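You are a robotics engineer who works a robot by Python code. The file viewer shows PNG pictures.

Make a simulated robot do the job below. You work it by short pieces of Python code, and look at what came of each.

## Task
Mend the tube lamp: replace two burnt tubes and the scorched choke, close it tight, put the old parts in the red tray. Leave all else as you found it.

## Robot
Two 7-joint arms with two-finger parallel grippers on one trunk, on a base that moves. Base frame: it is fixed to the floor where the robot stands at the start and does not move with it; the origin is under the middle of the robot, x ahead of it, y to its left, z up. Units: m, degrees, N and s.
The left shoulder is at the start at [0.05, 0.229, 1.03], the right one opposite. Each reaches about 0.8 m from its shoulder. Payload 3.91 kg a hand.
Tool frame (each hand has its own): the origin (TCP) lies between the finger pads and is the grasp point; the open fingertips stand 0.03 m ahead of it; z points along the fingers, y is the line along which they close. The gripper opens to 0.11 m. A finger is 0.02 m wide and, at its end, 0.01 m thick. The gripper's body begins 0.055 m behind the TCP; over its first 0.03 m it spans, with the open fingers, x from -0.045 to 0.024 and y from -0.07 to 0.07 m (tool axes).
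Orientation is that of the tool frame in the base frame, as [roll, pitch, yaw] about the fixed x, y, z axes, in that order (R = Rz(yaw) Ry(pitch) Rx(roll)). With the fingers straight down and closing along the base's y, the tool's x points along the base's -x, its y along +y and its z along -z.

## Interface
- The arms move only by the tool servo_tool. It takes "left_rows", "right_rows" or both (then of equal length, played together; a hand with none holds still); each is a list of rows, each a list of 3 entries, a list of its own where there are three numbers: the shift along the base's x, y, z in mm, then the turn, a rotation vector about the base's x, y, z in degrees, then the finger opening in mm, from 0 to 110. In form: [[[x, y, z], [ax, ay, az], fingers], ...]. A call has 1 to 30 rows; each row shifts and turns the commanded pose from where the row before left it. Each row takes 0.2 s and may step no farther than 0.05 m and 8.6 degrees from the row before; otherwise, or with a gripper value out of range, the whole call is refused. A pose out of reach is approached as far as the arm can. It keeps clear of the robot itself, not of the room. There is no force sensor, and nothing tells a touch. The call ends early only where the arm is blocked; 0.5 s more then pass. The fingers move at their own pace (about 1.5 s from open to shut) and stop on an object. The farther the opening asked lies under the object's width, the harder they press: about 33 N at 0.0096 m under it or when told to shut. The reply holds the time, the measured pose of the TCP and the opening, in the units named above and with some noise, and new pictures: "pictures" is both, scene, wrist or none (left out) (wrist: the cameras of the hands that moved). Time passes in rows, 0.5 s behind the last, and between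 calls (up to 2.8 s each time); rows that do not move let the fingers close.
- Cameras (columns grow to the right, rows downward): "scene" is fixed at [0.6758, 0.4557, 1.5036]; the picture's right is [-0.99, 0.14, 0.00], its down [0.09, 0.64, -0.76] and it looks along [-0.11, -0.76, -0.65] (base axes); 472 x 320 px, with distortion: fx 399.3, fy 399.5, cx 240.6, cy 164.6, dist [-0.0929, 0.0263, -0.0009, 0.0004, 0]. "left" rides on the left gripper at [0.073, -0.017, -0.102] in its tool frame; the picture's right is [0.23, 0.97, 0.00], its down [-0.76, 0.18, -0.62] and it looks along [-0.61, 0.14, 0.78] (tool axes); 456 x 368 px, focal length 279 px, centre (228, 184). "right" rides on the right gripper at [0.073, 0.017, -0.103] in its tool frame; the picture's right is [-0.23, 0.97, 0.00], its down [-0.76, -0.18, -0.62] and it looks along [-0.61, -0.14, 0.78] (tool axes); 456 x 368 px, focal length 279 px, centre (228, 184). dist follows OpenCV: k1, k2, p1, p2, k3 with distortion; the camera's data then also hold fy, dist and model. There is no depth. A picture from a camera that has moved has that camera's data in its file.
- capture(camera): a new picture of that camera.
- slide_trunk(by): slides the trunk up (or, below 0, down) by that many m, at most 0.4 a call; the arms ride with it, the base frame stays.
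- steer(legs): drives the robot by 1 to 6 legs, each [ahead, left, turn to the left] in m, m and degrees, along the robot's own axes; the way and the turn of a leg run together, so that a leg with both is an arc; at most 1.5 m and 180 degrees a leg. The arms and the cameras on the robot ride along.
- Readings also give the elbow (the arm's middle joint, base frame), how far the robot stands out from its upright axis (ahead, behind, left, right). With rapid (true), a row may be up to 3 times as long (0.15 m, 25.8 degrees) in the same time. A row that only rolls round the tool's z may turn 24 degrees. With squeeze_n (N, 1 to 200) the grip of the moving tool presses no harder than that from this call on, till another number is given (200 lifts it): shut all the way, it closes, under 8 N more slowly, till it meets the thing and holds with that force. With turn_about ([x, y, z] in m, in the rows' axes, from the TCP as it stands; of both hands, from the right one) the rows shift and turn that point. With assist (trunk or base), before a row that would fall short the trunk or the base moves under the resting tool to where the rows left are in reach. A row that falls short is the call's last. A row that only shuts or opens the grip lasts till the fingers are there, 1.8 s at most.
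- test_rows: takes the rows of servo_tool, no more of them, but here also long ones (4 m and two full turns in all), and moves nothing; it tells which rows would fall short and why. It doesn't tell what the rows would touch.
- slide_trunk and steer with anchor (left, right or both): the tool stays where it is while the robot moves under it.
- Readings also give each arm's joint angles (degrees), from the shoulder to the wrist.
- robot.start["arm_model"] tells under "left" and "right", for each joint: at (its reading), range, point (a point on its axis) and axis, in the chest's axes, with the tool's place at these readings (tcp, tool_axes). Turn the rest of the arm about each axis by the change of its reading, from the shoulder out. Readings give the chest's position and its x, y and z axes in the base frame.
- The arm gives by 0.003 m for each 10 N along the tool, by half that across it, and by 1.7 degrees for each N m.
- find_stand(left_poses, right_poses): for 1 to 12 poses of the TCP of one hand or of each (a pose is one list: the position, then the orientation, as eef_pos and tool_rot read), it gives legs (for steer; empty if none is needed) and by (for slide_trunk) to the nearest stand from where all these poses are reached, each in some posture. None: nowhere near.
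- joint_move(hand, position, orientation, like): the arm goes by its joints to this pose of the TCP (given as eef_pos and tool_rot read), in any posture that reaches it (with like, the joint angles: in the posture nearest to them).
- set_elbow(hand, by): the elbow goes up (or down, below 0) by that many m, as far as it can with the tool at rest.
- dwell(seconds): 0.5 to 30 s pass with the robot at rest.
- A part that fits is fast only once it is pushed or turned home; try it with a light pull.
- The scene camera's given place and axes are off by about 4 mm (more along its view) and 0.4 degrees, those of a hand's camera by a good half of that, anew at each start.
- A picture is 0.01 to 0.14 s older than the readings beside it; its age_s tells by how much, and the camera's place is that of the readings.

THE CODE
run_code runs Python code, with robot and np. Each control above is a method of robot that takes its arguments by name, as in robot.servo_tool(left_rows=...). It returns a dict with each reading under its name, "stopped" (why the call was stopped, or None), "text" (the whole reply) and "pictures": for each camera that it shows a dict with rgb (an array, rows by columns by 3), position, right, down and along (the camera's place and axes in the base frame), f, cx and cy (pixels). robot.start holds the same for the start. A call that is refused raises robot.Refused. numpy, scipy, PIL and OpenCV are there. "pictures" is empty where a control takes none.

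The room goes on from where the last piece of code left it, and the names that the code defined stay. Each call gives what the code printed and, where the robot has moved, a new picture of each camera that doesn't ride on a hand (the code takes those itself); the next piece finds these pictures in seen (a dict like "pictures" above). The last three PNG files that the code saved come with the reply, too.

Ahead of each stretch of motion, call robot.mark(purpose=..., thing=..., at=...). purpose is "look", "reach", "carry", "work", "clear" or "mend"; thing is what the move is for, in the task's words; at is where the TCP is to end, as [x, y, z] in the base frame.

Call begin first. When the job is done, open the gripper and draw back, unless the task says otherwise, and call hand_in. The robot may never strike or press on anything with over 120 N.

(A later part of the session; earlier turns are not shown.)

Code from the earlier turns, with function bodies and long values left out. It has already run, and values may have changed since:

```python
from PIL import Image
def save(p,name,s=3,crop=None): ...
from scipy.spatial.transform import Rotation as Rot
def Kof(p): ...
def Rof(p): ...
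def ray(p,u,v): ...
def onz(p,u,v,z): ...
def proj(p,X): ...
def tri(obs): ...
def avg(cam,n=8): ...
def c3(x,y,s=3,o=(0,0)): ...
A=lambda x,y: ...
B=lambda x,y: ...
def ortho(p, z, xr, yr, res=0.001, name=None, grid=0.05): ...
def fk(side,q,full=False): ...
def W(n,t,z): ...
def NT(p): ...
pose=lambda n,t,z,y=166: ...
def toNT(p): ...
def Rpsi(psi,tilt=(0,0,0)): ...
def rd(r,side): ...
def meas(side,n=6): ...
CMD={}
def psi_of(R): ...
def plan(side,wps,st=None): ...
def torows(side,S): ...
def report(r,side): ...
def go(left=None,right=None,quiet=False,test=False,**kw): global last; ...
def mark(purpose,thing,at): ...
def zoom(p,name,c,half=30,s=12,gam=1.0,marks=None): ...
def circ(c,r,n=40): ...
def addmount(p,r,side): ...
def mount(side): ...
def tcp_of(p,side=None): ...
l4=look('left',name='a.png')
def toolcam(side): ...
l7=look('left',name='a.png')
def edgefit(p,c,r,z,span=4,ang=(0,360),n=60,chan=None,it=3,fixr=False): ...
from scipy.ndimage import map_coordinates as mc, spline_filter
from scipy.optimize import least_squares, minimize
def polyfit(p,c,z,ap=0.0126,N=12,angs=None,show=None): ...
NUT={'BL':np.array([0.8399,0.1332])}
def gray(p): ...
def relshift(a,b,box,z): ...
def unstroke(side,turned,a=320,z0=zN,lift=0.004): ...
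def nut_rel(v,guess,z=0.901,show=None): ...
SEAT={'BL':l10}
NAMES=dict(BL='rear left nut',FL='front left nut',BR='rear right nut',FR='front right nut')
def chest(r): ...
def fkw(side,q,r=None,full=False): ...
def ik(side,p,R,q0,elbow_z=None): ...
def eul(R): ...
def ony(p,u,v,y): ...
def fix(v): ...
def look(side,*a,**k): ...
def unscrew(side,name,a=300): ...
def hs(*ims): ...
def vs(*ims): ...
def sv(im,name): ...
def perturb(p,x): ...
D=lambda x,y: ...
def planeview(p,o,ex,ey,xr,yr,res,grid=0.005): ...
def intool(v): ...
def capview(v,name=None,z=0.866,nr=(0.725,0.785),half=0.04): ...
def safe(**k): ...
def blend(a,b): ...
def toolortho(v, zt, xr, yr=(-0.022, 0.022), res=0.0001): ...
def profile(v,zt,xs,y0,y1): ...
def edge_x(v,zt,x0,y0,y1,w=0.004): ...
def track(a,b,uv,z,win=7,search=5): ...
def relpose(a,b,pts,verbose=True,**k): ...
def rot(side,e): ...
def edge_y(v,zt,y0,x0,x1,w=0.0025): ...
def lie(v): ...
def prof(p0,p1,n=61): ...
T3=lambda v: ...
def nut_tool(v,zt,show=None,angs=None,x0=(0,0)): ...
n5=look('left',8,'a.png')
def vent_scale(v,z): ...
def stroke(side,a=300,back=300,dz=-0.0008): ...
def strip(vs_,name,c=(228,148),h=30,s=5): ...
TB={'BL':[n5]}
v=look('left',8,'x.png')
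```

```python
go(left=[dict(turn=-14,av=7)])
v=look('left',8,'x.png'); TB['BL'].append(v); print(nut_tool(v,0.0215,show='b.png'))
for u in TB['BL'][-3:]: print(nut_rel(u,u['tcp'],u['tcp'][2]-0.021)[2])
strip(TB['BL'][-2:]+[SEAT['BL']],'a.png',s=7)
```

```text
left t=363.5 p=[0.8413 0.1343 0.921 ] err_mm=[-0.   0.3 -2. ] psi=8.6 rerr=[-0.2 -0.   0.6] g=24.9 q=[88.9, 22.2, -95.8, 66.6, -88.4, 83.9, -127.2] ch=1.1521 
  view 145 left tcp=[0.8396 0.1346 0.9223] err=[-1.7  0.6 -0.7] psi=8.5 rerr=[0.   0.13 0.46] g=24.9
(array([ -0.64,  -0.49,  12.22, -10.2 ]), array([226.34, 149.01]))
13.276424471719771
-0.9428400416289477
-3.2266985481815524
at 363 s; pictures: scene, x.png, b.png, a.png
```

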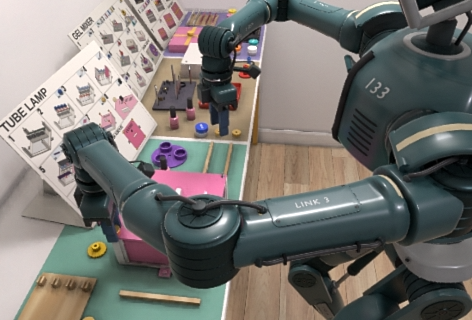

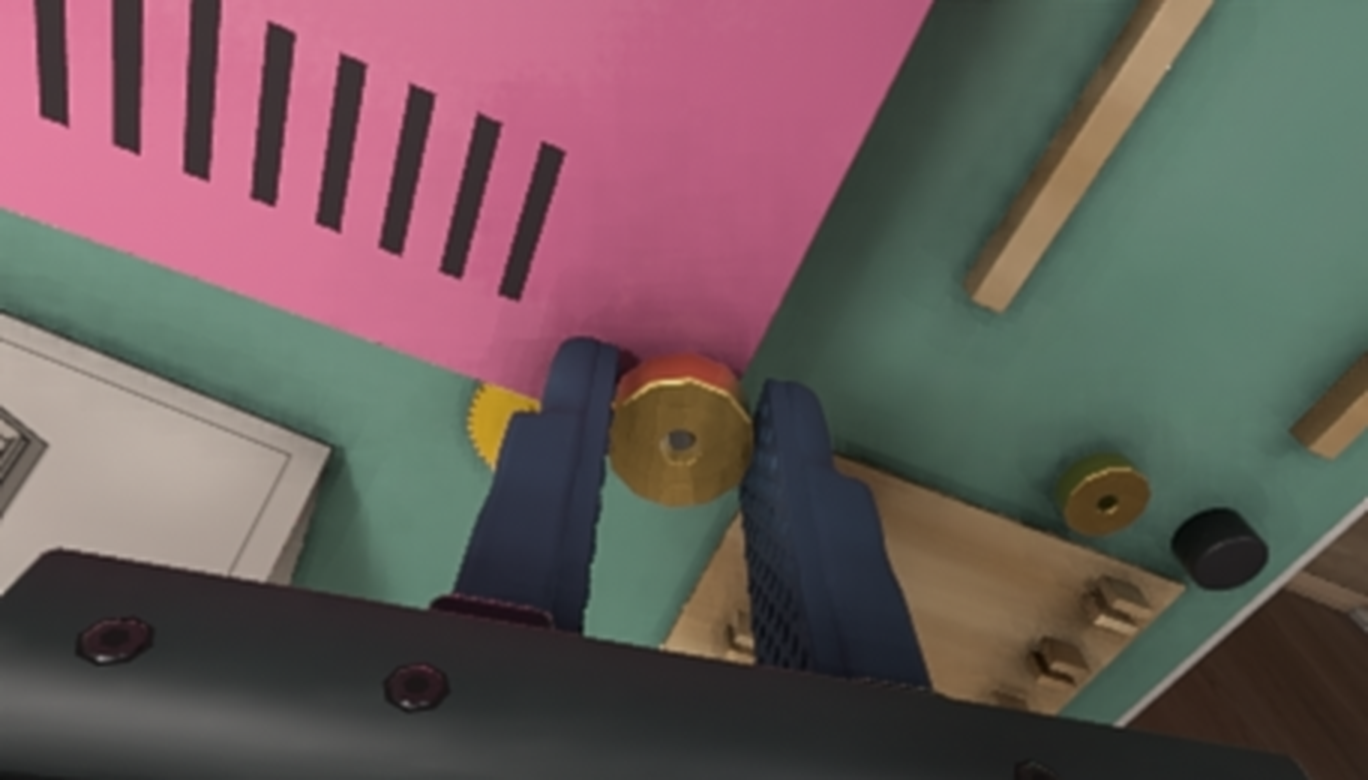

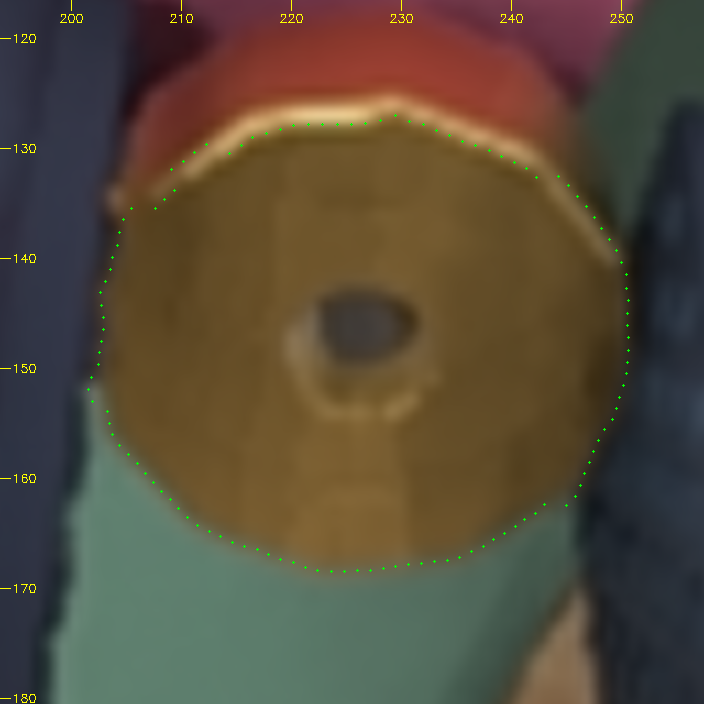

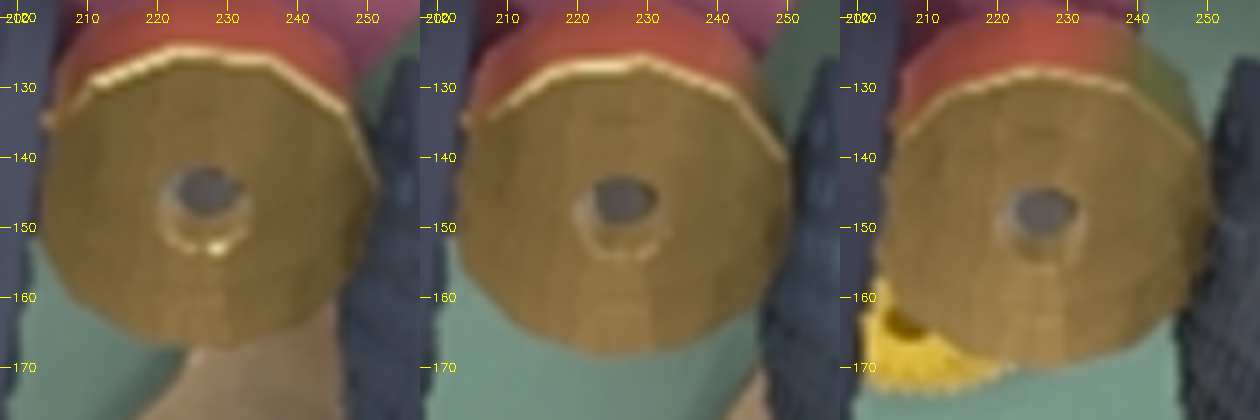

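```python
def lens(v,u0=226.5,v0=147,ret=False):
    img=np.asarray(v['rgb'],float); ys=np.arange(v0-12,v0+12,0.1)
    pr=np.mean([np.stack([mc(img[...,j],[ys,np.full_like(ys,u0+du)],order=3) for j in range(3)],1) for du in (-1,0,1)],0)
    b=pr[:,2]/pr.sum(1); lum=pr.sum(1)
    ye=pr[:,0]-pr[:,2]                 # yellowness
    i=np.argmin(ye); lo=ye[i]
    top=np.median(ye[max(0,i-70):i-45]); bot=np.median(ye[i+45:i+60])
    a=i
    while a>0 and ye[a]<(lo+top)/2: a-=1
    c=i
    while c<len(ye)-1 and ye[c]<(lo+bot)/2: c+=1
    return round(ys[a],1),round(ys[c],1),round(ys[c]-ys[a],2)
for u in TB['BL']: print(lens(u))
print('orig',lens(SEAT['BL']),lens(SEAT['FL']),lens(SEAT['FR'],229.5,156),lens(SEAT['BR'],229.5,156))
Image.fromarray(np.hstack([zoom(u,None,(227,148),10,22) for u in TB['BL'][-2:]+[SEAT['BL']]])).save('a.png')
```

```text
(np.float64(140.9), np.float64(144.8), np.float64(3.9))
(np.float64(143.9), np.float64(148.2), np.float64(4.3))
(np.float64(141.8), np.float64(146.7), np.float64(4.9))
(np.float64(141.2), np.float64(146.8), np.float64(5.6))
(np.float64(141.3), np.float64(148.2), np.float64(6.9))
(np.float64(141.6), np.float64(148.3), np.float64(6.7))
(np.float64(143.0), np.float64(149.5), np.float64(6.5))
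orig (np.float64(144.5), np.float64(151.1), np.float64(6.6)) (np.float64(144.2), np.float64(151.4), np.float64(7.2)) (np.float64(153.3), np.float64(161.0), np.float64(7.7)) (np.float64(152.6), np.float64(159.5), np.float64(6.9))
at 363 s; pictures: a.png
```

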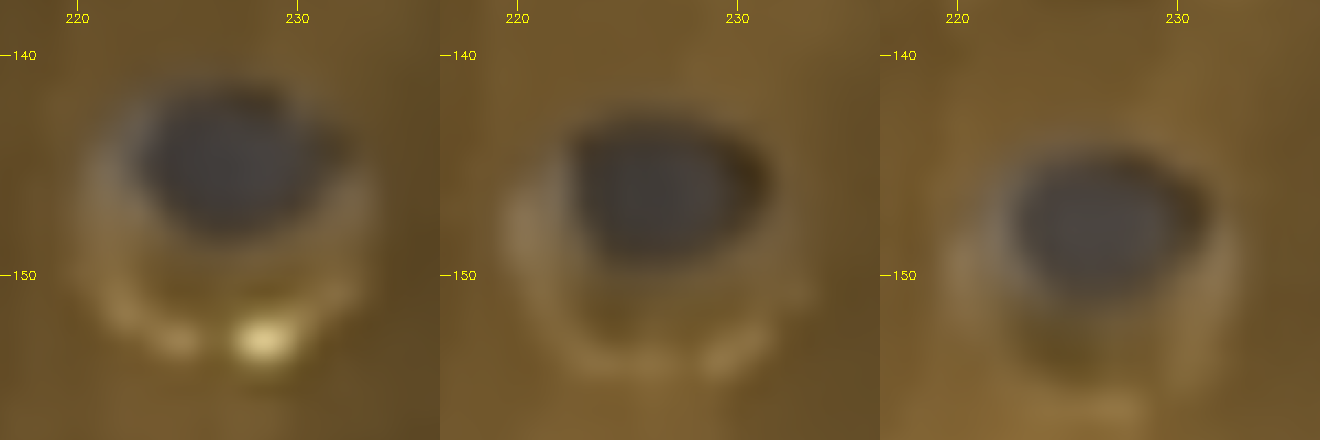

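```python
print(CMD['left'])
w1=[dict(g=35,gnow=1),dict(d=(0,0,0.026),turn=20,av=12,v=0.015)]
w2=[dict(p=(0.857,0.265,0.945),turn=96,av=17,v=0.03,soft=1),dict(p=(0.8595,0.285,0.885),turn=48.4,av=17,v=0.025,soft=1),dict(p=(0.8595,0.285,0.858),v=0.015)]
safe(left=w1+w2)
mark('clear',NAMES['BL'],(0.8413,0.134,0.949)); go(left=w1,quiet=True,rapid=True)
mark('reach',NAMES['FL'],(0.8595,0.285,0.833)); go(left=w2,rapid=True)
f0=look('left',8,'a.png')
for zt in (0.043,0.044,0.045): print(zt,nut_tool(f0,zt,show='b.png'))
```

```text
{'p': array([0.8413, 0.134 , 0.923 ]), 'R': array([[-0.9903, -0.1392, -0.    ],
       [-0.1392,  0.9903,  0.    ],
       [-0.    ,  0.    , -1.    ]]), 'g': 0.0}
14 rows; every row is in reach
left t=368.0 p=[0.8596 0.2843 0.8562] err_mm=[ 0.1 -0.7 -1.8] psi=172.9 rerr=[0.1 0.3 0.5] g=34.5 q=[83.0, 33.6, -98.5, 57.3, -88.2, 76.6, 16.8] ch=1.1518 
  view 146 left tcp=[0.8581 0.2842 0.8553] err=[-1.4 -0.8 -2.7] psi=172.9 rerr=[0.06 0.21 0.47] g=34.5
0.043 (array([ 1.13, -0.89, 12.37, -0.91]), array([226.53, 126.6 ]))
0.044 (array([ 0.64, -0.78, 12.46, -0.92]), array([226.53, 126.6 ]))
0.045 (array([ 0.14, -0.67, 12.54, -0.91]), array([226.54, 126.6 ]))
at 368 s; pictures: scene, a.png, b.png
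```

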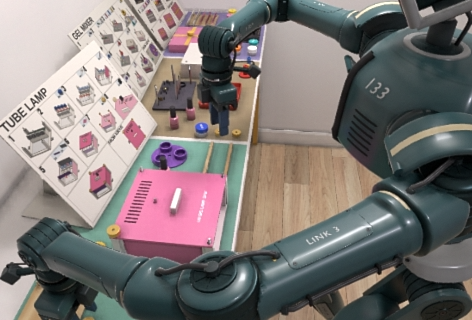

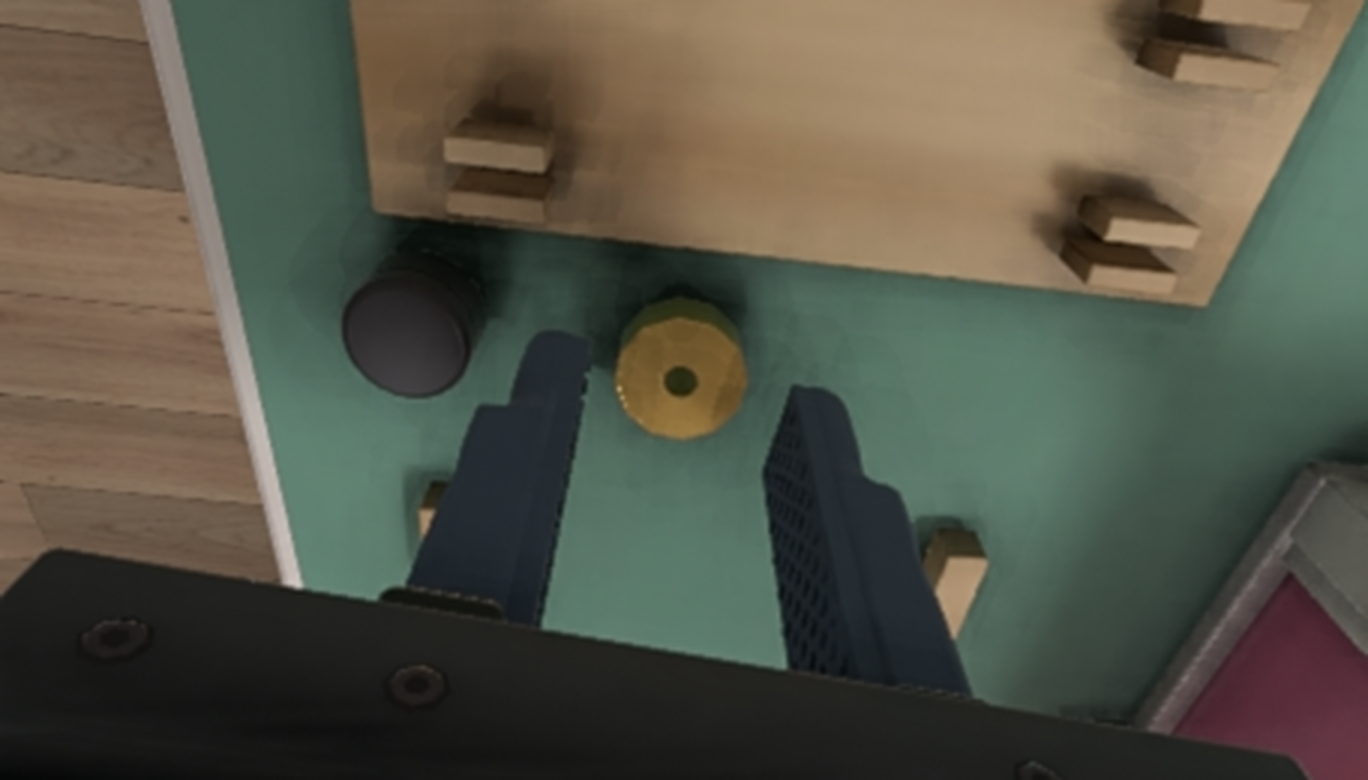

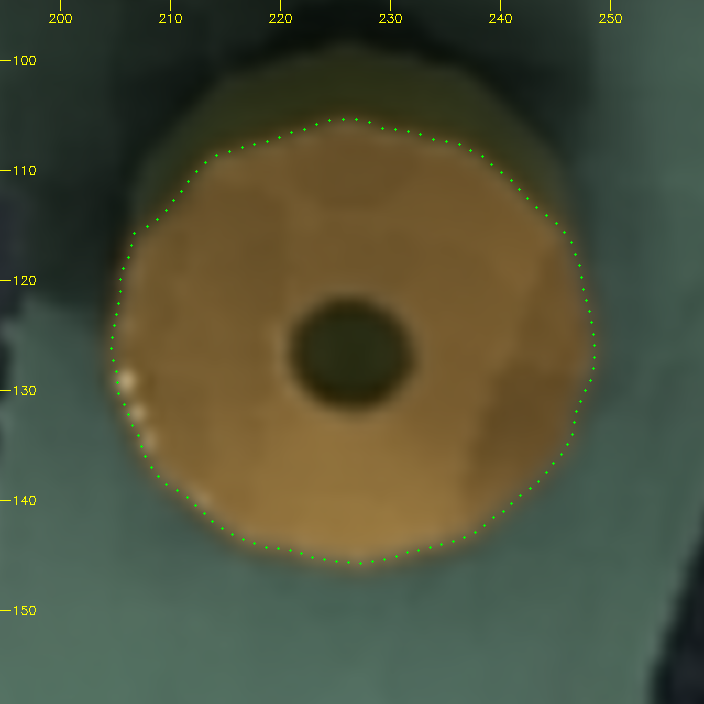

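```python
go(left=[dict(p=(0.8597,0.285,0.8347),turn=-0.5,g=33,v=0.012),dict(n=1),dict(g=0,gnow=1),dict(n=1)])
f1=look('left',6,'x.png'); e=nut_tool(f1,0.0215); print(e)
assert 0.0225<f1['g']<0.0262 and abs(e[0][0])<1.5
mark('carry',NAMES['FL'],(*NUT['FL'],0.927))
w=[dict(d=(0,0,0.015),n=1),dict(p=(0.83,0.265,0.95),turn=24,v=0.035,soft=1),dict(p=(0.6510,0.1347,0.972),turn=61.1,v=0.03)]
safe(left=w); go(left=w)
f2=look('left',8,'a.png'); print(nut_tool(f2,0.0215)); print(polyfit(f2,f2['tcp'],f2['tcp'][2]-0.0215))
o1=ortho(f2,0.8855,(0.635,0.665),(0.120,0.150),0.00005,None,0.005); o2=ortho(f2,0.8975,(0.635,0.665),(0.120,0.150),0.00005,None,0.005)
Image.fromarray(hs(o1,o2)).save('b.png'); ortho(f2,0.8855,(0.63,0.86),(-0.08,0.16),0.0003,'c.png',0.01);
```

```text
left t=369.5 p=[0.8594 0.2841 0.8333] err_mm=[-0.3 -0.9 -1.4] psi=172.0 rerr=[0.  0.2 0.1] g=24.0 q=[80.6, 32.8, -98.7, 55.6, -88.7, 74.4, 15.3] ch=1.1518 
  view 147 left tcp=[0.8577 0.2859 0.8329] err=[-2.   0.9 -1.8] psi=172.0 rerr=[0.03 0.32 0.07] g=24.0
(array([ 1.49, -0.6 , 12.54, -1.32]), array([227.12, 145.44]))
13 rows; every row is in reach
left t=372.7 p=[0.6504 0.1341 0.97  ] err_mm=[-0.6 -0.6 -2. ] psi=-102.6 rerr=[-0.1  0.2  0.4] g=24.0 q=[98.1, 41.5, -97.4, 118.6, -85.4, 85.5, 154.0] ch=1.1521 
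  view 148 left tcp=[0.6492 0.1339 0.9704] err=[-1.8 -0.8 -1.6] psi=-102.5 rerr=[0.2  0.22 0.45] g=24.0
(array([ 1.33, -0.75, 11.95,  0.49]), array([226.81, 145.64]))
(array([0.6487, 0.1354, 0.9489]), np.float64(0.011945894369333843), np.float64(-12.285837625711892))
at 373 s; pictures: scene, a.png, b.png, c.png
```

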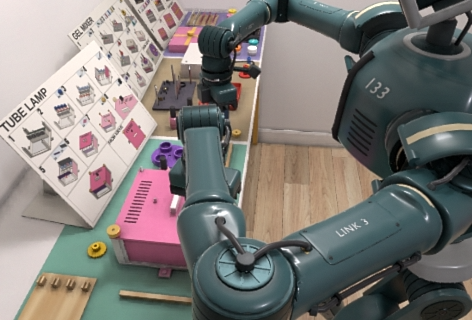

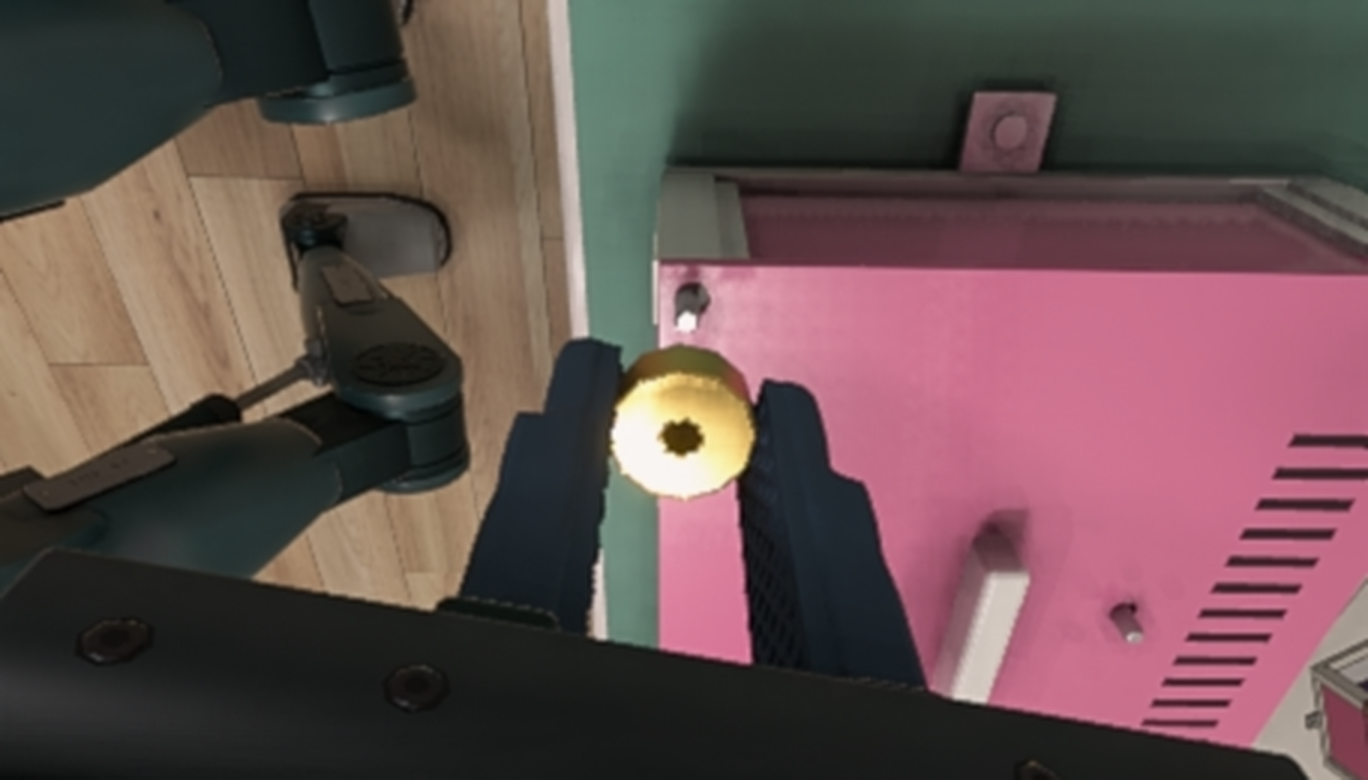

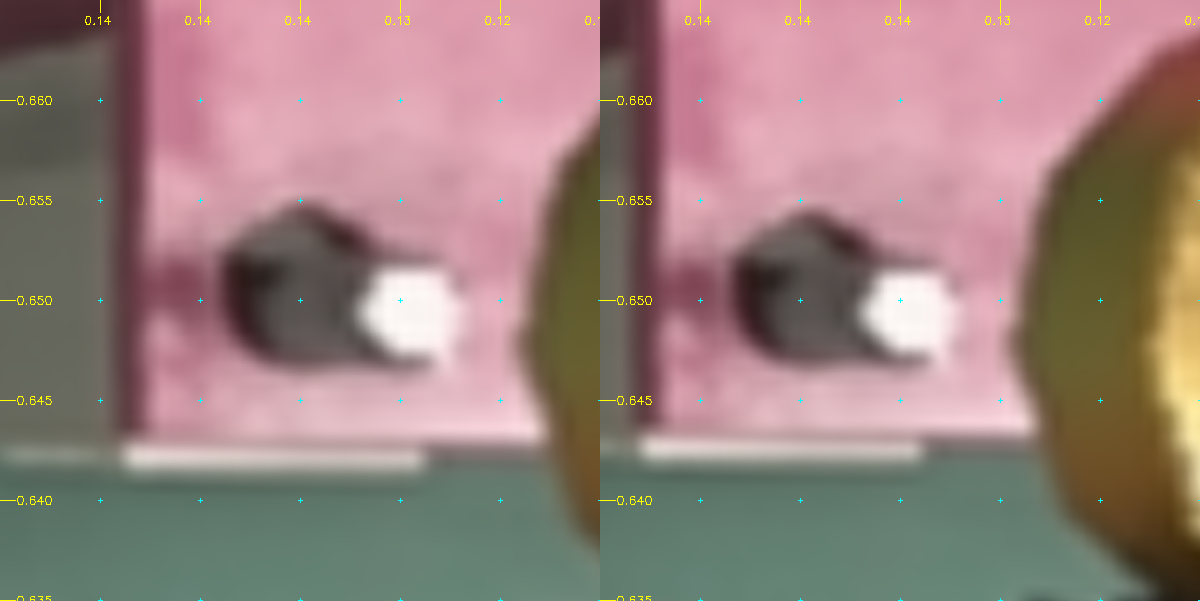

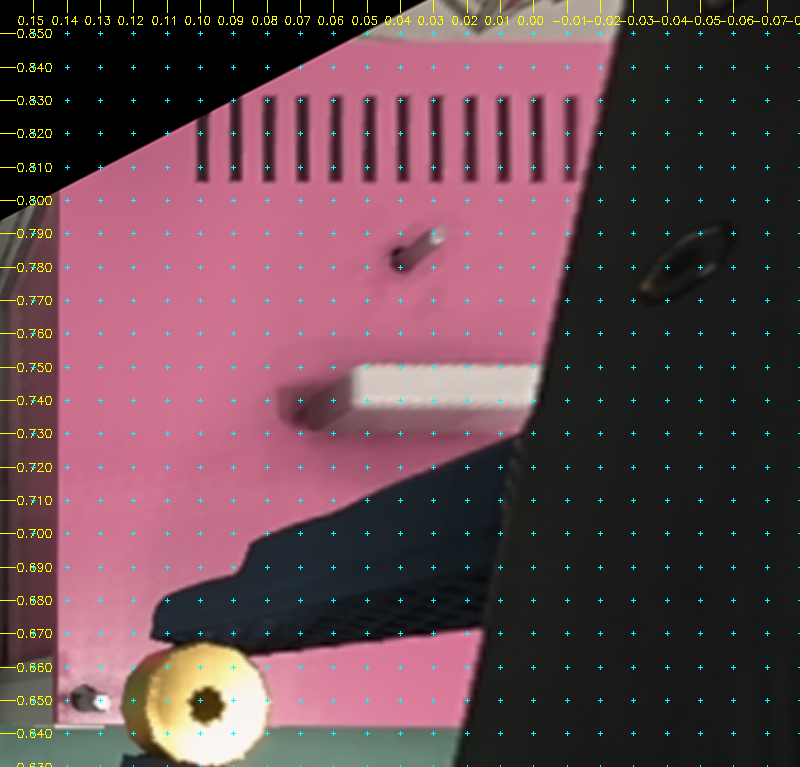

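```python
d,dr=relpose(f0,f1,[(376,210,0.803),(1208,303,0.803),(500,150,0.813),(500,205,0.813),(1140,228,0.813),(1125,272,0.813),(1225,72,0.813),(955,560,0.81),(408,335,0.8135)])
zt=0.045+d[2]; print('zt',zt,nut_tool(f1,zt,show='a.png'))
print(polyfit(f2,f2['tcp'],f2['tcp'][2]-zt)[0], f2['tcp'])
```

```text
rel: n 9 rms px 1.73 dTCP mm [ -0.87   0.89 -21.57] drot [-0.03  0.02 -0.95] corr [-0.6  -0.86  0.98 -0.   -0.08 -0.05]
zt 0.023425752297845895 (array([ 0.37, -0.37, 12.73, -1.23]), array([227.11, 145.43]))
[0.6487 0.1343 0.9469] [0.6492 0.1339 0.9704]
at 373 s; pictures: a.png
```

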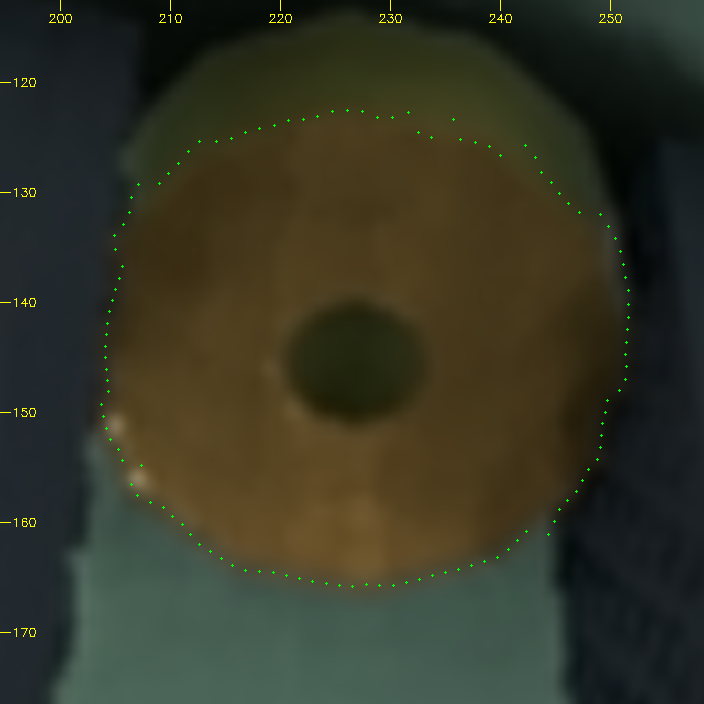

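```python
def shifted(v,ref,d):
    q=dict(v); sh=(ref['tcp']+d)-v['tcp']; q['position']=v['position']+sh; q['tcp']=v['tcp']+sh; return q
def relp(a,b,pts,**k):
    """relpose with outliers dropped"""
    T=[track(a,b,c3(u,v),z,**k) for u,v,z in pts]; T=[t for t in T if t[2]>0.85]
    X=np.array([t[0] for t in T]);U=np.array([t[1] for t in T])
    for it in range(3):
        s=least_squares(lambda x:np.r_[(proj(perturb(b,x),X)-U).ravel()/0.25,x[:3]/3,x[3:]/0.1],np.zeros(6),loss='soft_l1')
        e=np.linalg.norm(s.fun[:2*len(X)].reshape(-1,2),axis=1)*0.25; keep=e<max(0.6,2.5*np.median(e))
        if keep.all(): break
        X,U=X[keep],U[keep]
    q=perturb(b,s.x); Rr=Rot.from_rotvec(np.radians(s.x[3:])).as_matrix()
    tcp=q['position']+Rr@(b['tcp']-b['position'])
    print('  rel n',len(X),'/',len(pts),'rms',np.sqrt(np.mean(e**2)).round(2),'d mm',((tcp-a['tcp'])*1e3).round(2))
    return tcp-a['tcp']
go(left=[dict(p=(0.6518,0.1345,0.940),v=0.012)])
f3=look('left',8,'a.png')
zl2=0.8863
PF=[(1295,440,zl2),(1278,473,zl2),(1260,504,zl2),(1244,534,zl2),(1230,561,zl2),(1126,612,zl2),(975,95,0.802),(1054,95,0.802),(1010,130,0.805),(668,168,0.807),(742,190,0.81),(748,260,0.884),(662,263,zl2),(1265,185,0.81)]
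d3=relp(f2,f3,PF)
```

```text
left t=373.7 p=[0.6516 0.1339 0.9363] err_mm=[-0.2 -0.6 -3.7] psi=-102.7 rerr=[-0.1  0.1  0.3] g=24.0 q=[95.0, 41.0, -100.6, 118.3, -90.0, 82.0, 154.3] ch=1.1523 
  view 149 left tcp=[0.6505 0.1345 0.9371] err=[-1.3 -0.  -2.9] psi=-102.7 rerr=[0.1  0.2  0.34] g=24.0
  rel n 10 / 14 rms 0.22 d mm [  1.05  -0.56 -33.68]
at 374 s; pictures: scene, a.png
```

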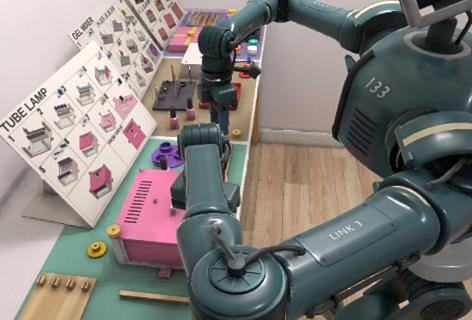

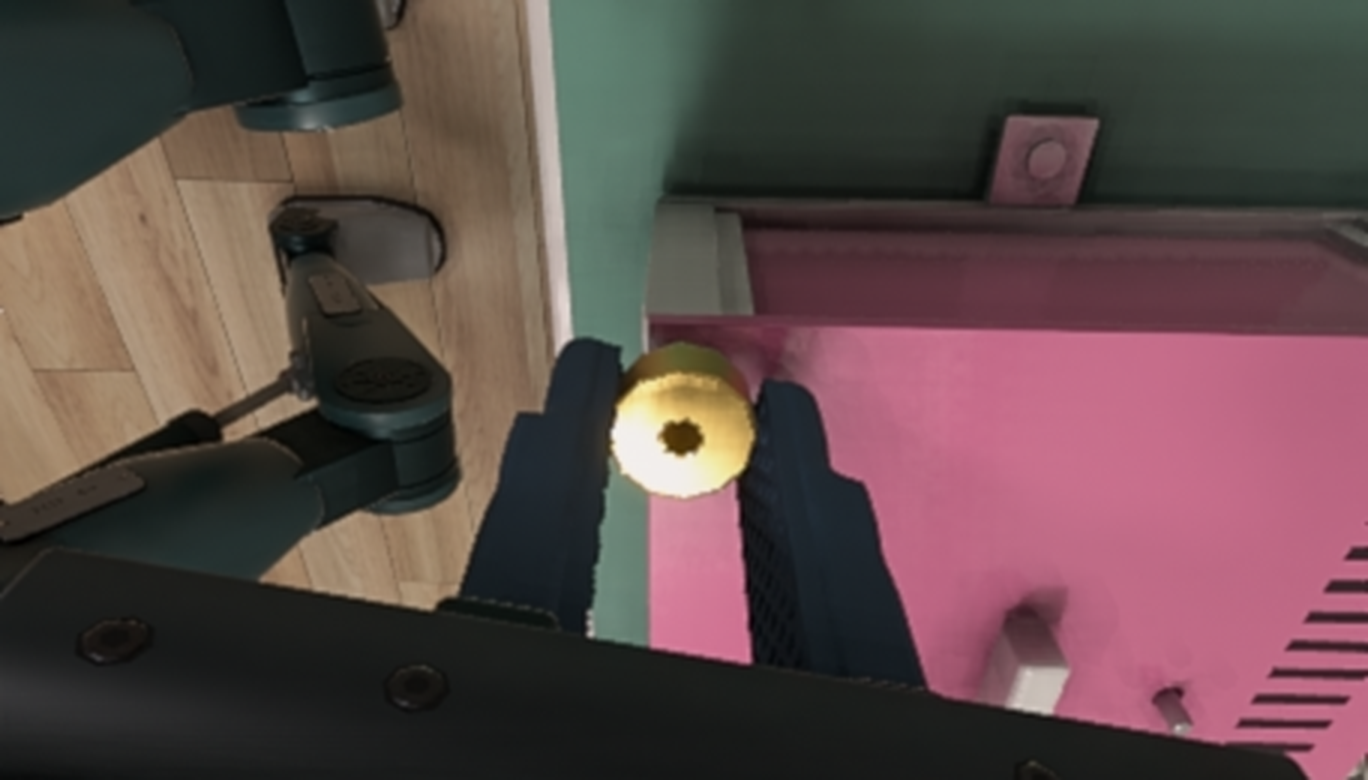

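```python
go(left=[dict(p=(0.6517,0.1350,0.9280),n=4)])
f4=look('left',8,'a.png')
f3c=shifted(f3,f2,d3)
PF3=[(1170,695,zl2),(1008,118,0.802),(1097,119,0.802),(1047,157,0.805),(660,205,0.807),(742,214,0.81),(752,315,0.884),(650,322,zl2),(1325,222,0.81),(1335,582,zl2),(1313,614,zl2),(1292,645,zl2)]
d4=relp(f3c,f4,PF3); print(f3c['tcp']+d4, nut_tool(f4,0.0225))
strip([f3,f4],'b.png',s=8)
```

```text
left t=374.8 p=[0.6505 0.1341 0.9262] err_mm=[-1.2 -0.9 -1.8] psi=-102.7 rerr=[-0.1  0.1  0.3] g=23.4 q=[93.7, 41.1, -101.3, 118.1, -91.6, 80.9, 154.3] ch=1.1523 
  view 150 left tcp=[0.651  0.1348 0.9255] err=[-0.7 -0.2 -2.5] psi=-102.6 rerr=[0.01 0.14 0.43] g=23.4
  rel n 9 / 12 rms 0.24 d mm [ -0.12   0.17 -11.25]
[0.6501 0.1335 0.9254] (array([ 0.09, -0.61, 12.06,  5.57]), array([226.56, 146.75]))
at 375 s; pictures: scene, a.png, b.png
```

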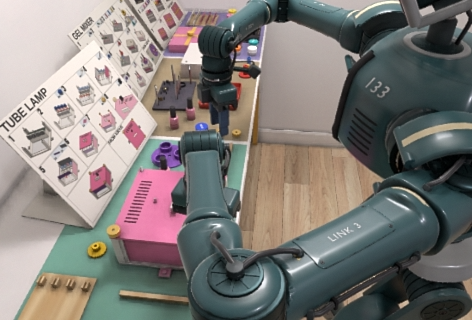

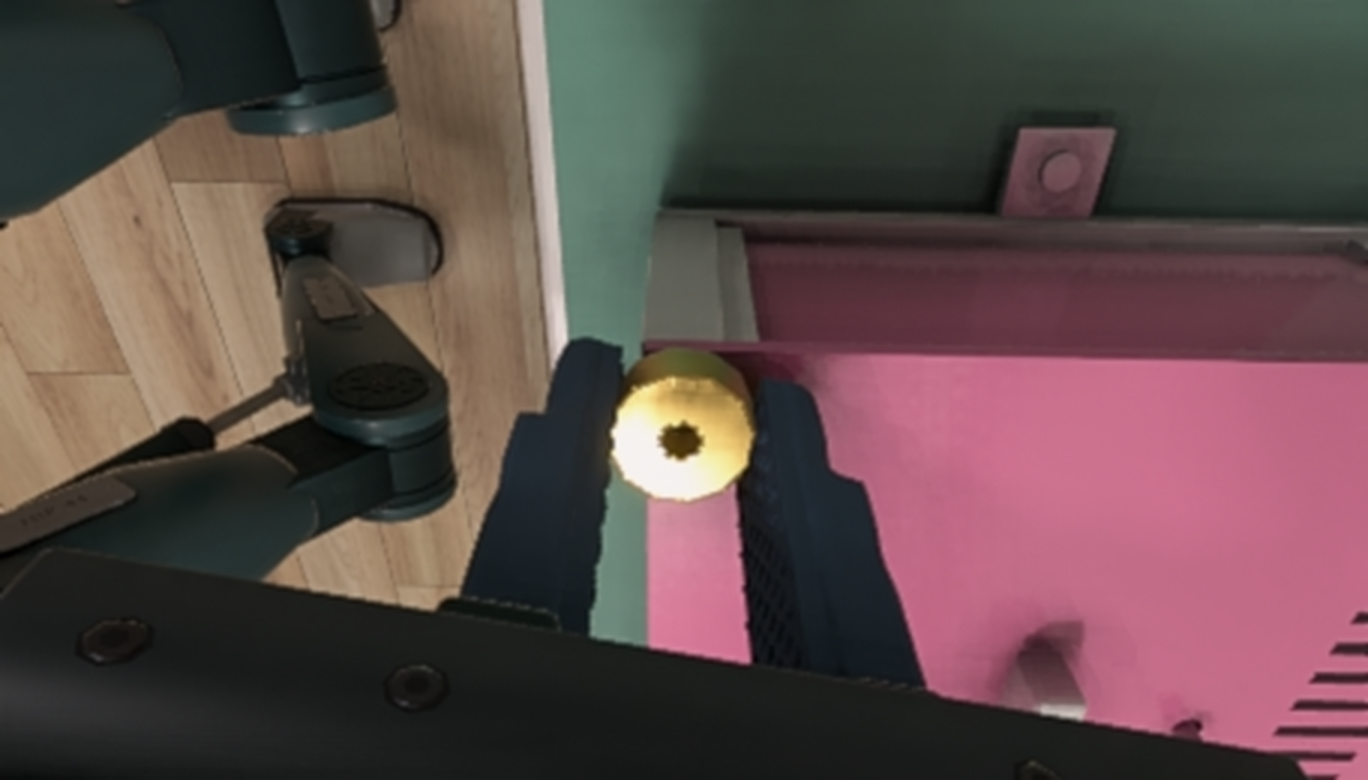

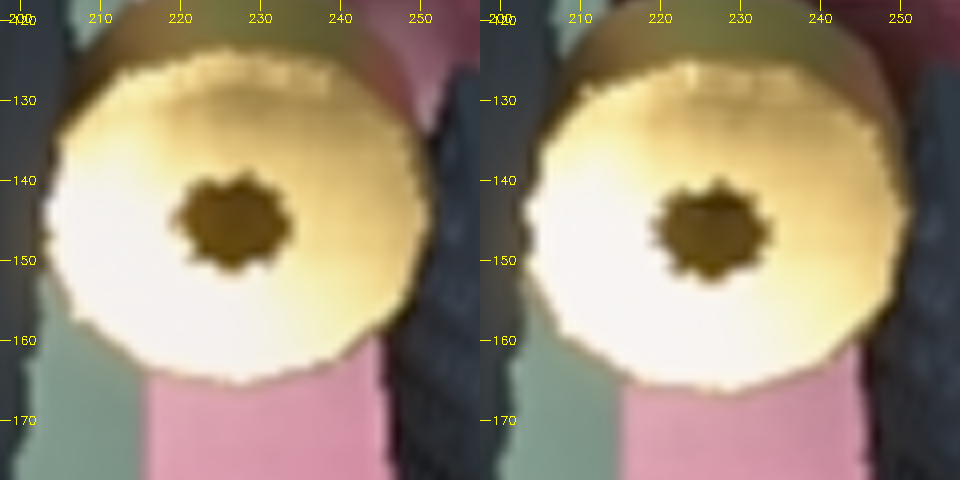

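```python
mark('work',NAMES['FL'],(*NUT['FL'],0.9215))
go(left=[dict(d=(0,0,-0.0010),turn=-8),dict(turn=-292,av=23.5)])
v=look('left',8,'x.png'); TB['FL']=[v]; print(nut_tool(v,0.0215),lens(v))
v=stroke('left',dz=0); TB['FL'].append(v); print(nut_tool(v,0.0215),lens(v))
strip([f4]+TB['FL']+[SEAT['FL']],'a.png',s=6); save(v,'b.png',3,(0,0,456,260)); strip([f4]+TB['FL']+[SEAT['FL']],'c.png',(227,147),10,14)
```

```text
left t=378.0 p=[0.6505 0.1348 0.9262] err_mm=[-1.2 -0.2 -0.8] psi=-42.6 rerr=[-0.2  0.1  0.4] g=23.4 q=[95.4, 41.0, -103.0, 118.3, -90.8, 79.6, -145.8] ch=1.1502 
  view 151 left tcp=[0.6513 0.134  0.9246] err=[-0.4 -1.  -2.4] psi=-42.7 rerr=[-0.15 -0.08  0.26] g=23.4
(array([ 0.76, -0.74, 12.55,  7.11]), array([226.6 , 146.61])) (np.float64(141.3), np.float64(145.2), np.float64(3.9))
left t=385.6 p=[0.6512 0.134  0.9239] err_mm=[-0.5 -1.  -3.1] psi=-42.9 rerr=[0.2 0.1 0.1] g=24.5 q=[96.0, 40.7, -103.6, 118.3, -90.6, 79.5, -145.8] ch=1.1486 
  view 152 left tcp=[0.6513 0.1344 0.9249] err=[-0.4 -0.6 -2.1] psi=-42.8 rerr=[ 0.19 -0.02  0.15] g=24.5
(array([ 0.33, -0.69, 12.6 ,  5.06]), array([226.51, 147.32])) (np.float64(142.0), np.float64(146.7), np.float64(4.7))
at 386 s; pictures: scene, a.png, b.png, c.png
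```

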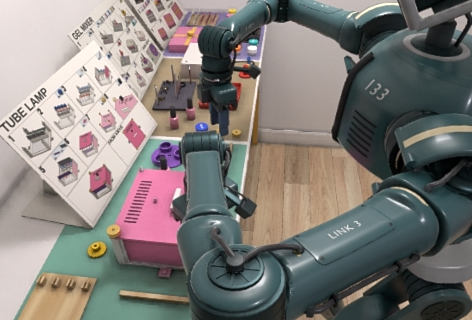

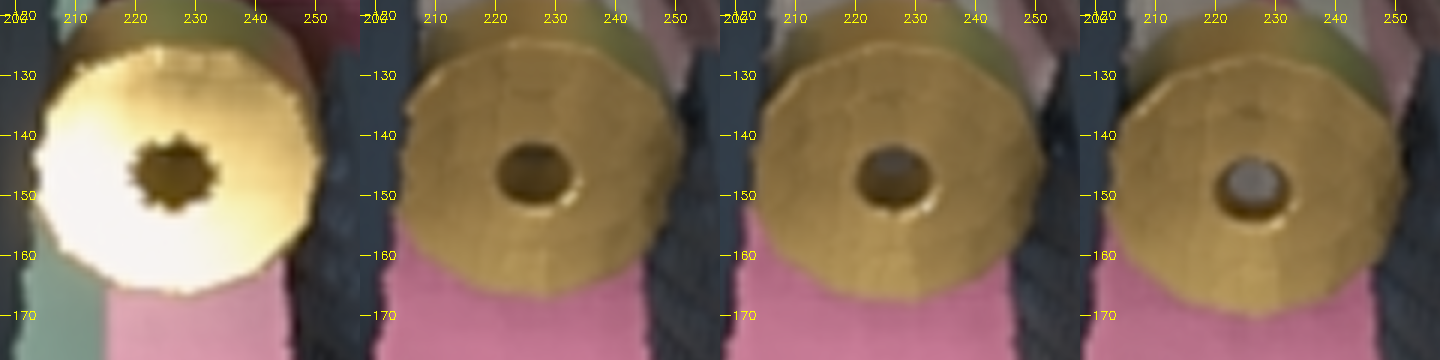

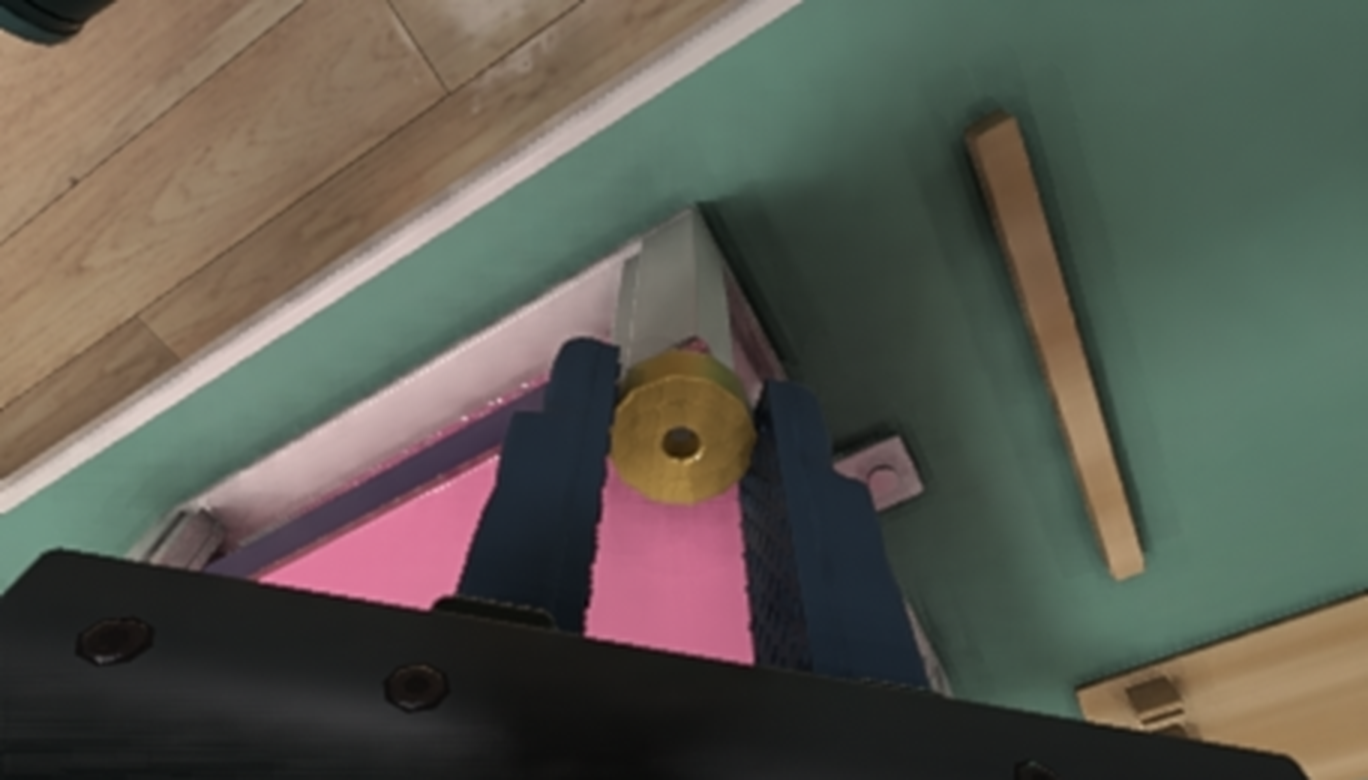

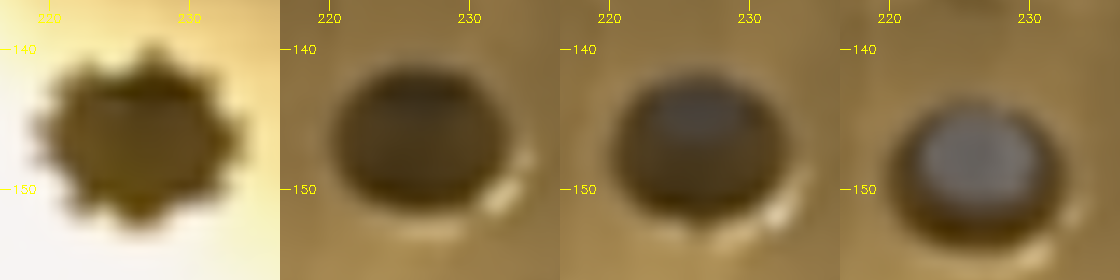

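```python
def last_stroke(side,a=250,slow=24,dz=-0.0008):
    go(**{side:[dict(d=(0,0,dz),g=34,gnow=1),dict(turn=300,av=23.5),dict(g=0,gnow=1),dict(turn=-a,av=23.5),dict(turn=-slow,av=8)]})
    return look(side,8,'x.png')
def wang(v,zt=0.0215): return round(float(nut_rel(v,v['tcp'],v['tcp'][2]-zt)[2]),1)
for k in range(2):
    v=stroke('left',dz=-0.001); TB['FL'].append(v); print(nut_tool(v,0.0215),lens(v),wang(v))
v=last_stroke('left'); TB['FL'].append(v); print(nut_tool(v,0.0215),lens(v),wang(v))
strip(TB['FL'][-3:]+[SEAT['FL']],'a.png',s=6); save(v,'b.png',3,(0,0,456,260)); strip(TB['FL']+[SEAT['FL']],'c.png',(227,147),10,12)
```

```text
left t=392.2 p=[0.651  0.1343 0.924 ] err_mm=[-0.7 -0.7 -2. ] psi=-42.7 rerr=[0.2 0.1 0.3] g=24.6 q=[94.4, 40.9, -102.4, 118.3, -91.6, 80.2, -145.5] ch=1.1523 
  view 153 left tcp=[0.6511 0.1347 0.9246] err=[-0.6 -0.3 -1.4] psi=-42.7 rerr=[ 0.09 -0.09  0.3 ] g=24.6
(array([ 0.54, -0.77, 12.52,  4.73]), array([226.43, 146.94])) (np.float64(141.8), np.float64(147.2), np.float64(5.4)) -7.7
left t=398.9 p=[0.6501 0.1349 0.9228] err_mm=[-1.6 -0.1 -2.2] psi=-43.0 rerr=[-0.1 -0.  -0. ] g=23.1 q=[95.8, 40.9, -103.7, 118.5, -90.9, 79.1, -145.8] ch=1.1477 
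  view 154 left tcp=[0.6503 0.1344 0.9225] err=[-1.4 -0.6 -2.5] psi=-43.0 rerr=[-0.15 -0.05  0.03] g=23.1
(array([ 0.15, -0.71, 12.54,  6.92]), array([226.37, 147.59])) (np.float64(142.4), np.float64(149.0), np.float64(6.6)) -5.4
left t=406.0 p=[0.6502 0.1346 0.9229] err_mm=[-1.5 -0.4 -1.3] psi=-16.1 rerr=[-0.   0.   0.9] g=24.7 q=[95.1, 40.9, -103.1, 118.3, -91.2, 79.6, -118.9] ch=1.1495 
  view 155 left tcp=[0.6515 0.1343 0.9239] err=[-0.2 -0.7 -0.3] psi=-16.1 rerr=[ 0.14 -0.07  0.91] g=24.7
(array([ 0.77, -0.72, 12.5 ,  8.34]), array([226.62, 146.53])) (np.float64(141.3), np.float64(148.3), np.float64(7.0)) -7.5
at 406 s; pictures: scene, a.png, b.png, c.png
```

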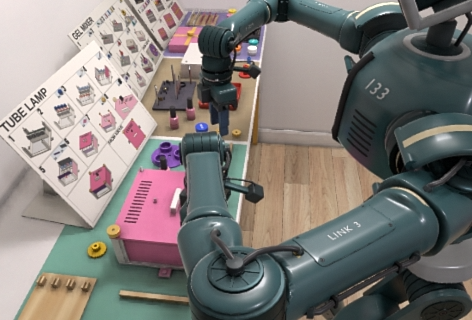

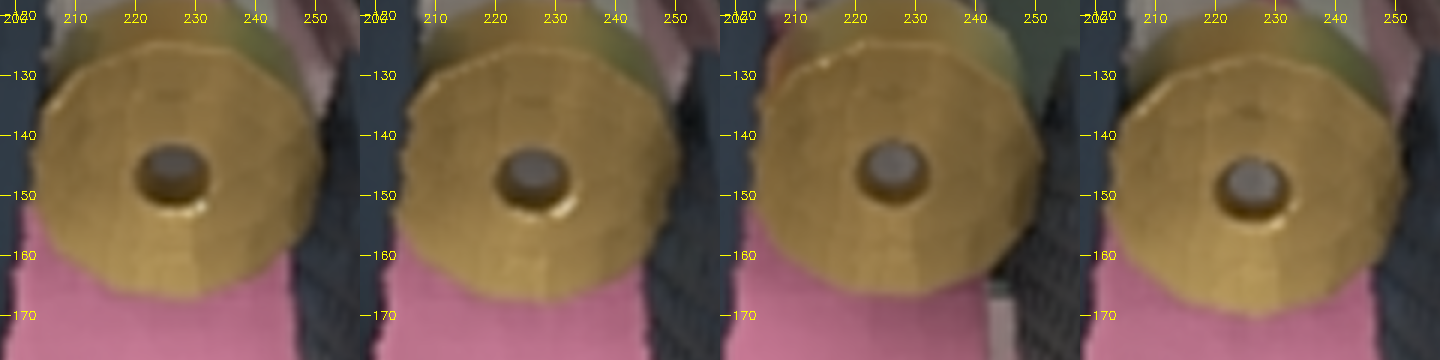

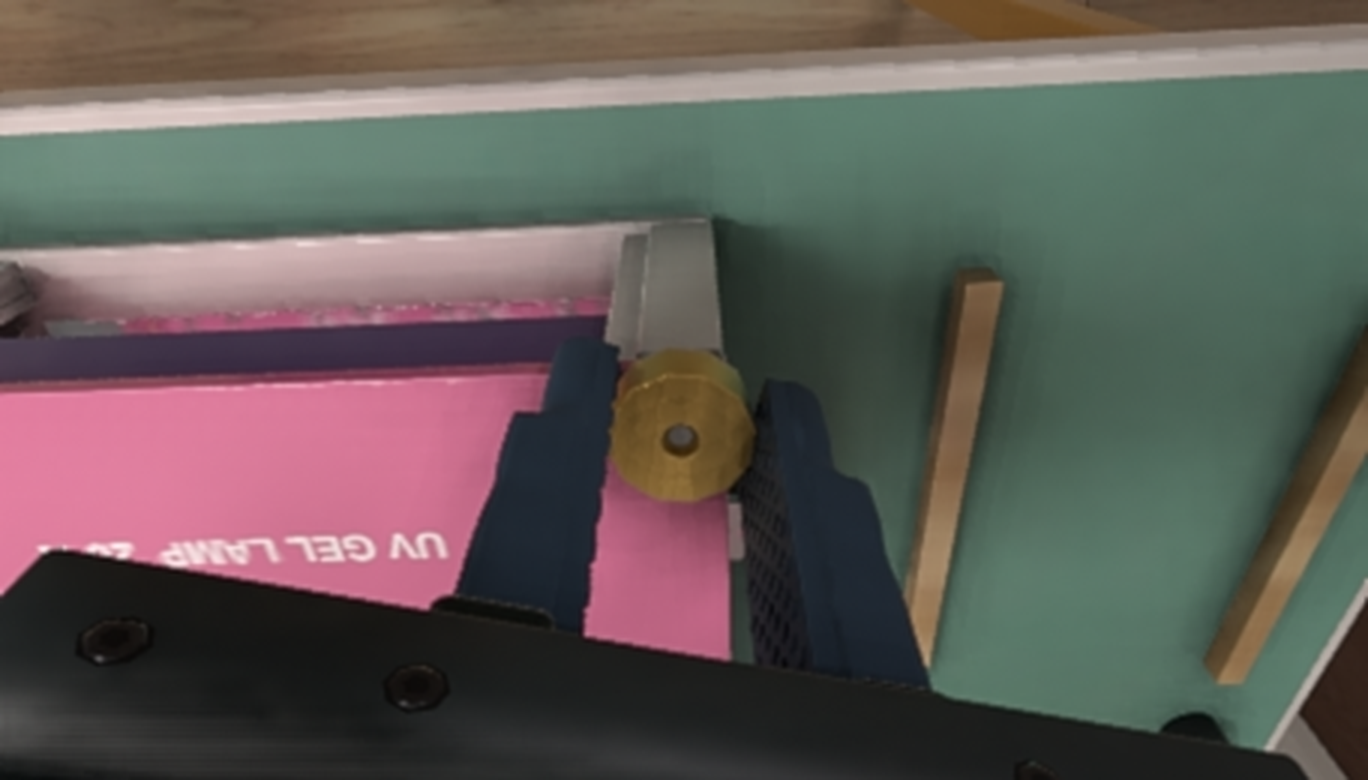

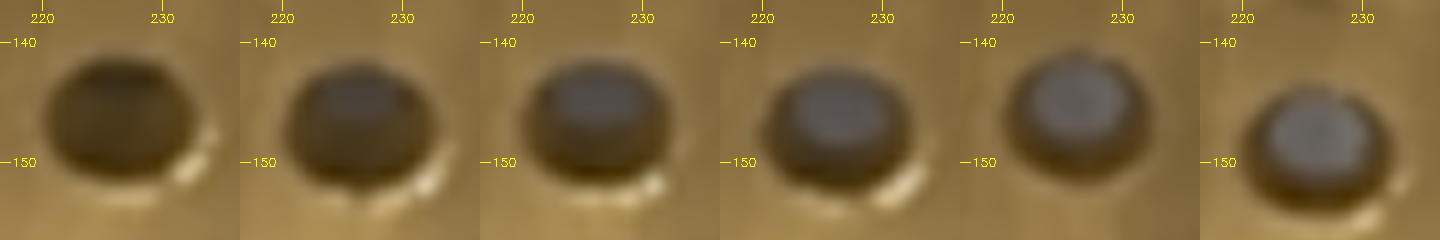

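```python
go(left=[dict(turn=-14,av=7)])
v=look('left',8,'x.png'); TB['FL'].append(v); print(nut_tool(v,0.0215,show='b.png'),lens(v),wang(v))
strip(TB['FL'][-2:]+[SEAT['FL']],'a.png',s=7)
print(CMD['left'], l7['tcp'], l7['cmd'], psi_of(l7['Rt']), psi_of(l4['Rt']), l4['g'], l7['g'])
```

```text
left t=407.2 p=[0.6503 0.1345 0.9229] err_mm=[-1.4 -0.5 -1.3] psi=-30.7 rerr=[ 0.  -0.   0.3] g=24.6 q=[94.9, 40.9, -102.8, 118.3, -91.3, 79.8, -133.6] ch=1.1495 
  view 156 left tcp=[0.6511 0.1345 0.9228] err=[-0.6 -0.5 -1.4] psi=-30.7 rerr=[-0.02 -0.11  0.29] g=24.6
(array([ 0.98, -0.75, 12.5 , -8.22]), array([226.66, 146.15])) (np.float64(141.0), np.float64(148.1), np.float64(7.1)) -9.3
{'p': array([0.6517, 0.135 , 0.9242]), 'R': array([[-0.8572,  0.515 ,  0.    ],
       [ 0.515 ,  0.8572,  0.    ],
       [-0.    ,  0.    , -1.    ]]), 'g': 0.0} [0.8625 0.3351 0.8305] {'p': array([0.86  , 0.335 , 0.8265]), 'R': array([[-1.    ,  0.0009,  0.    ],
       [ 0.0009,  1.    ,  0.    ],
       [ 0.    ,  0.    , -1.    ]]), 'g': 0.0} 0.11214072070575669 -0.015700031111257312 0.023 0.023
at 407 s; pictures: scene, x.png, b.png, a.png
```

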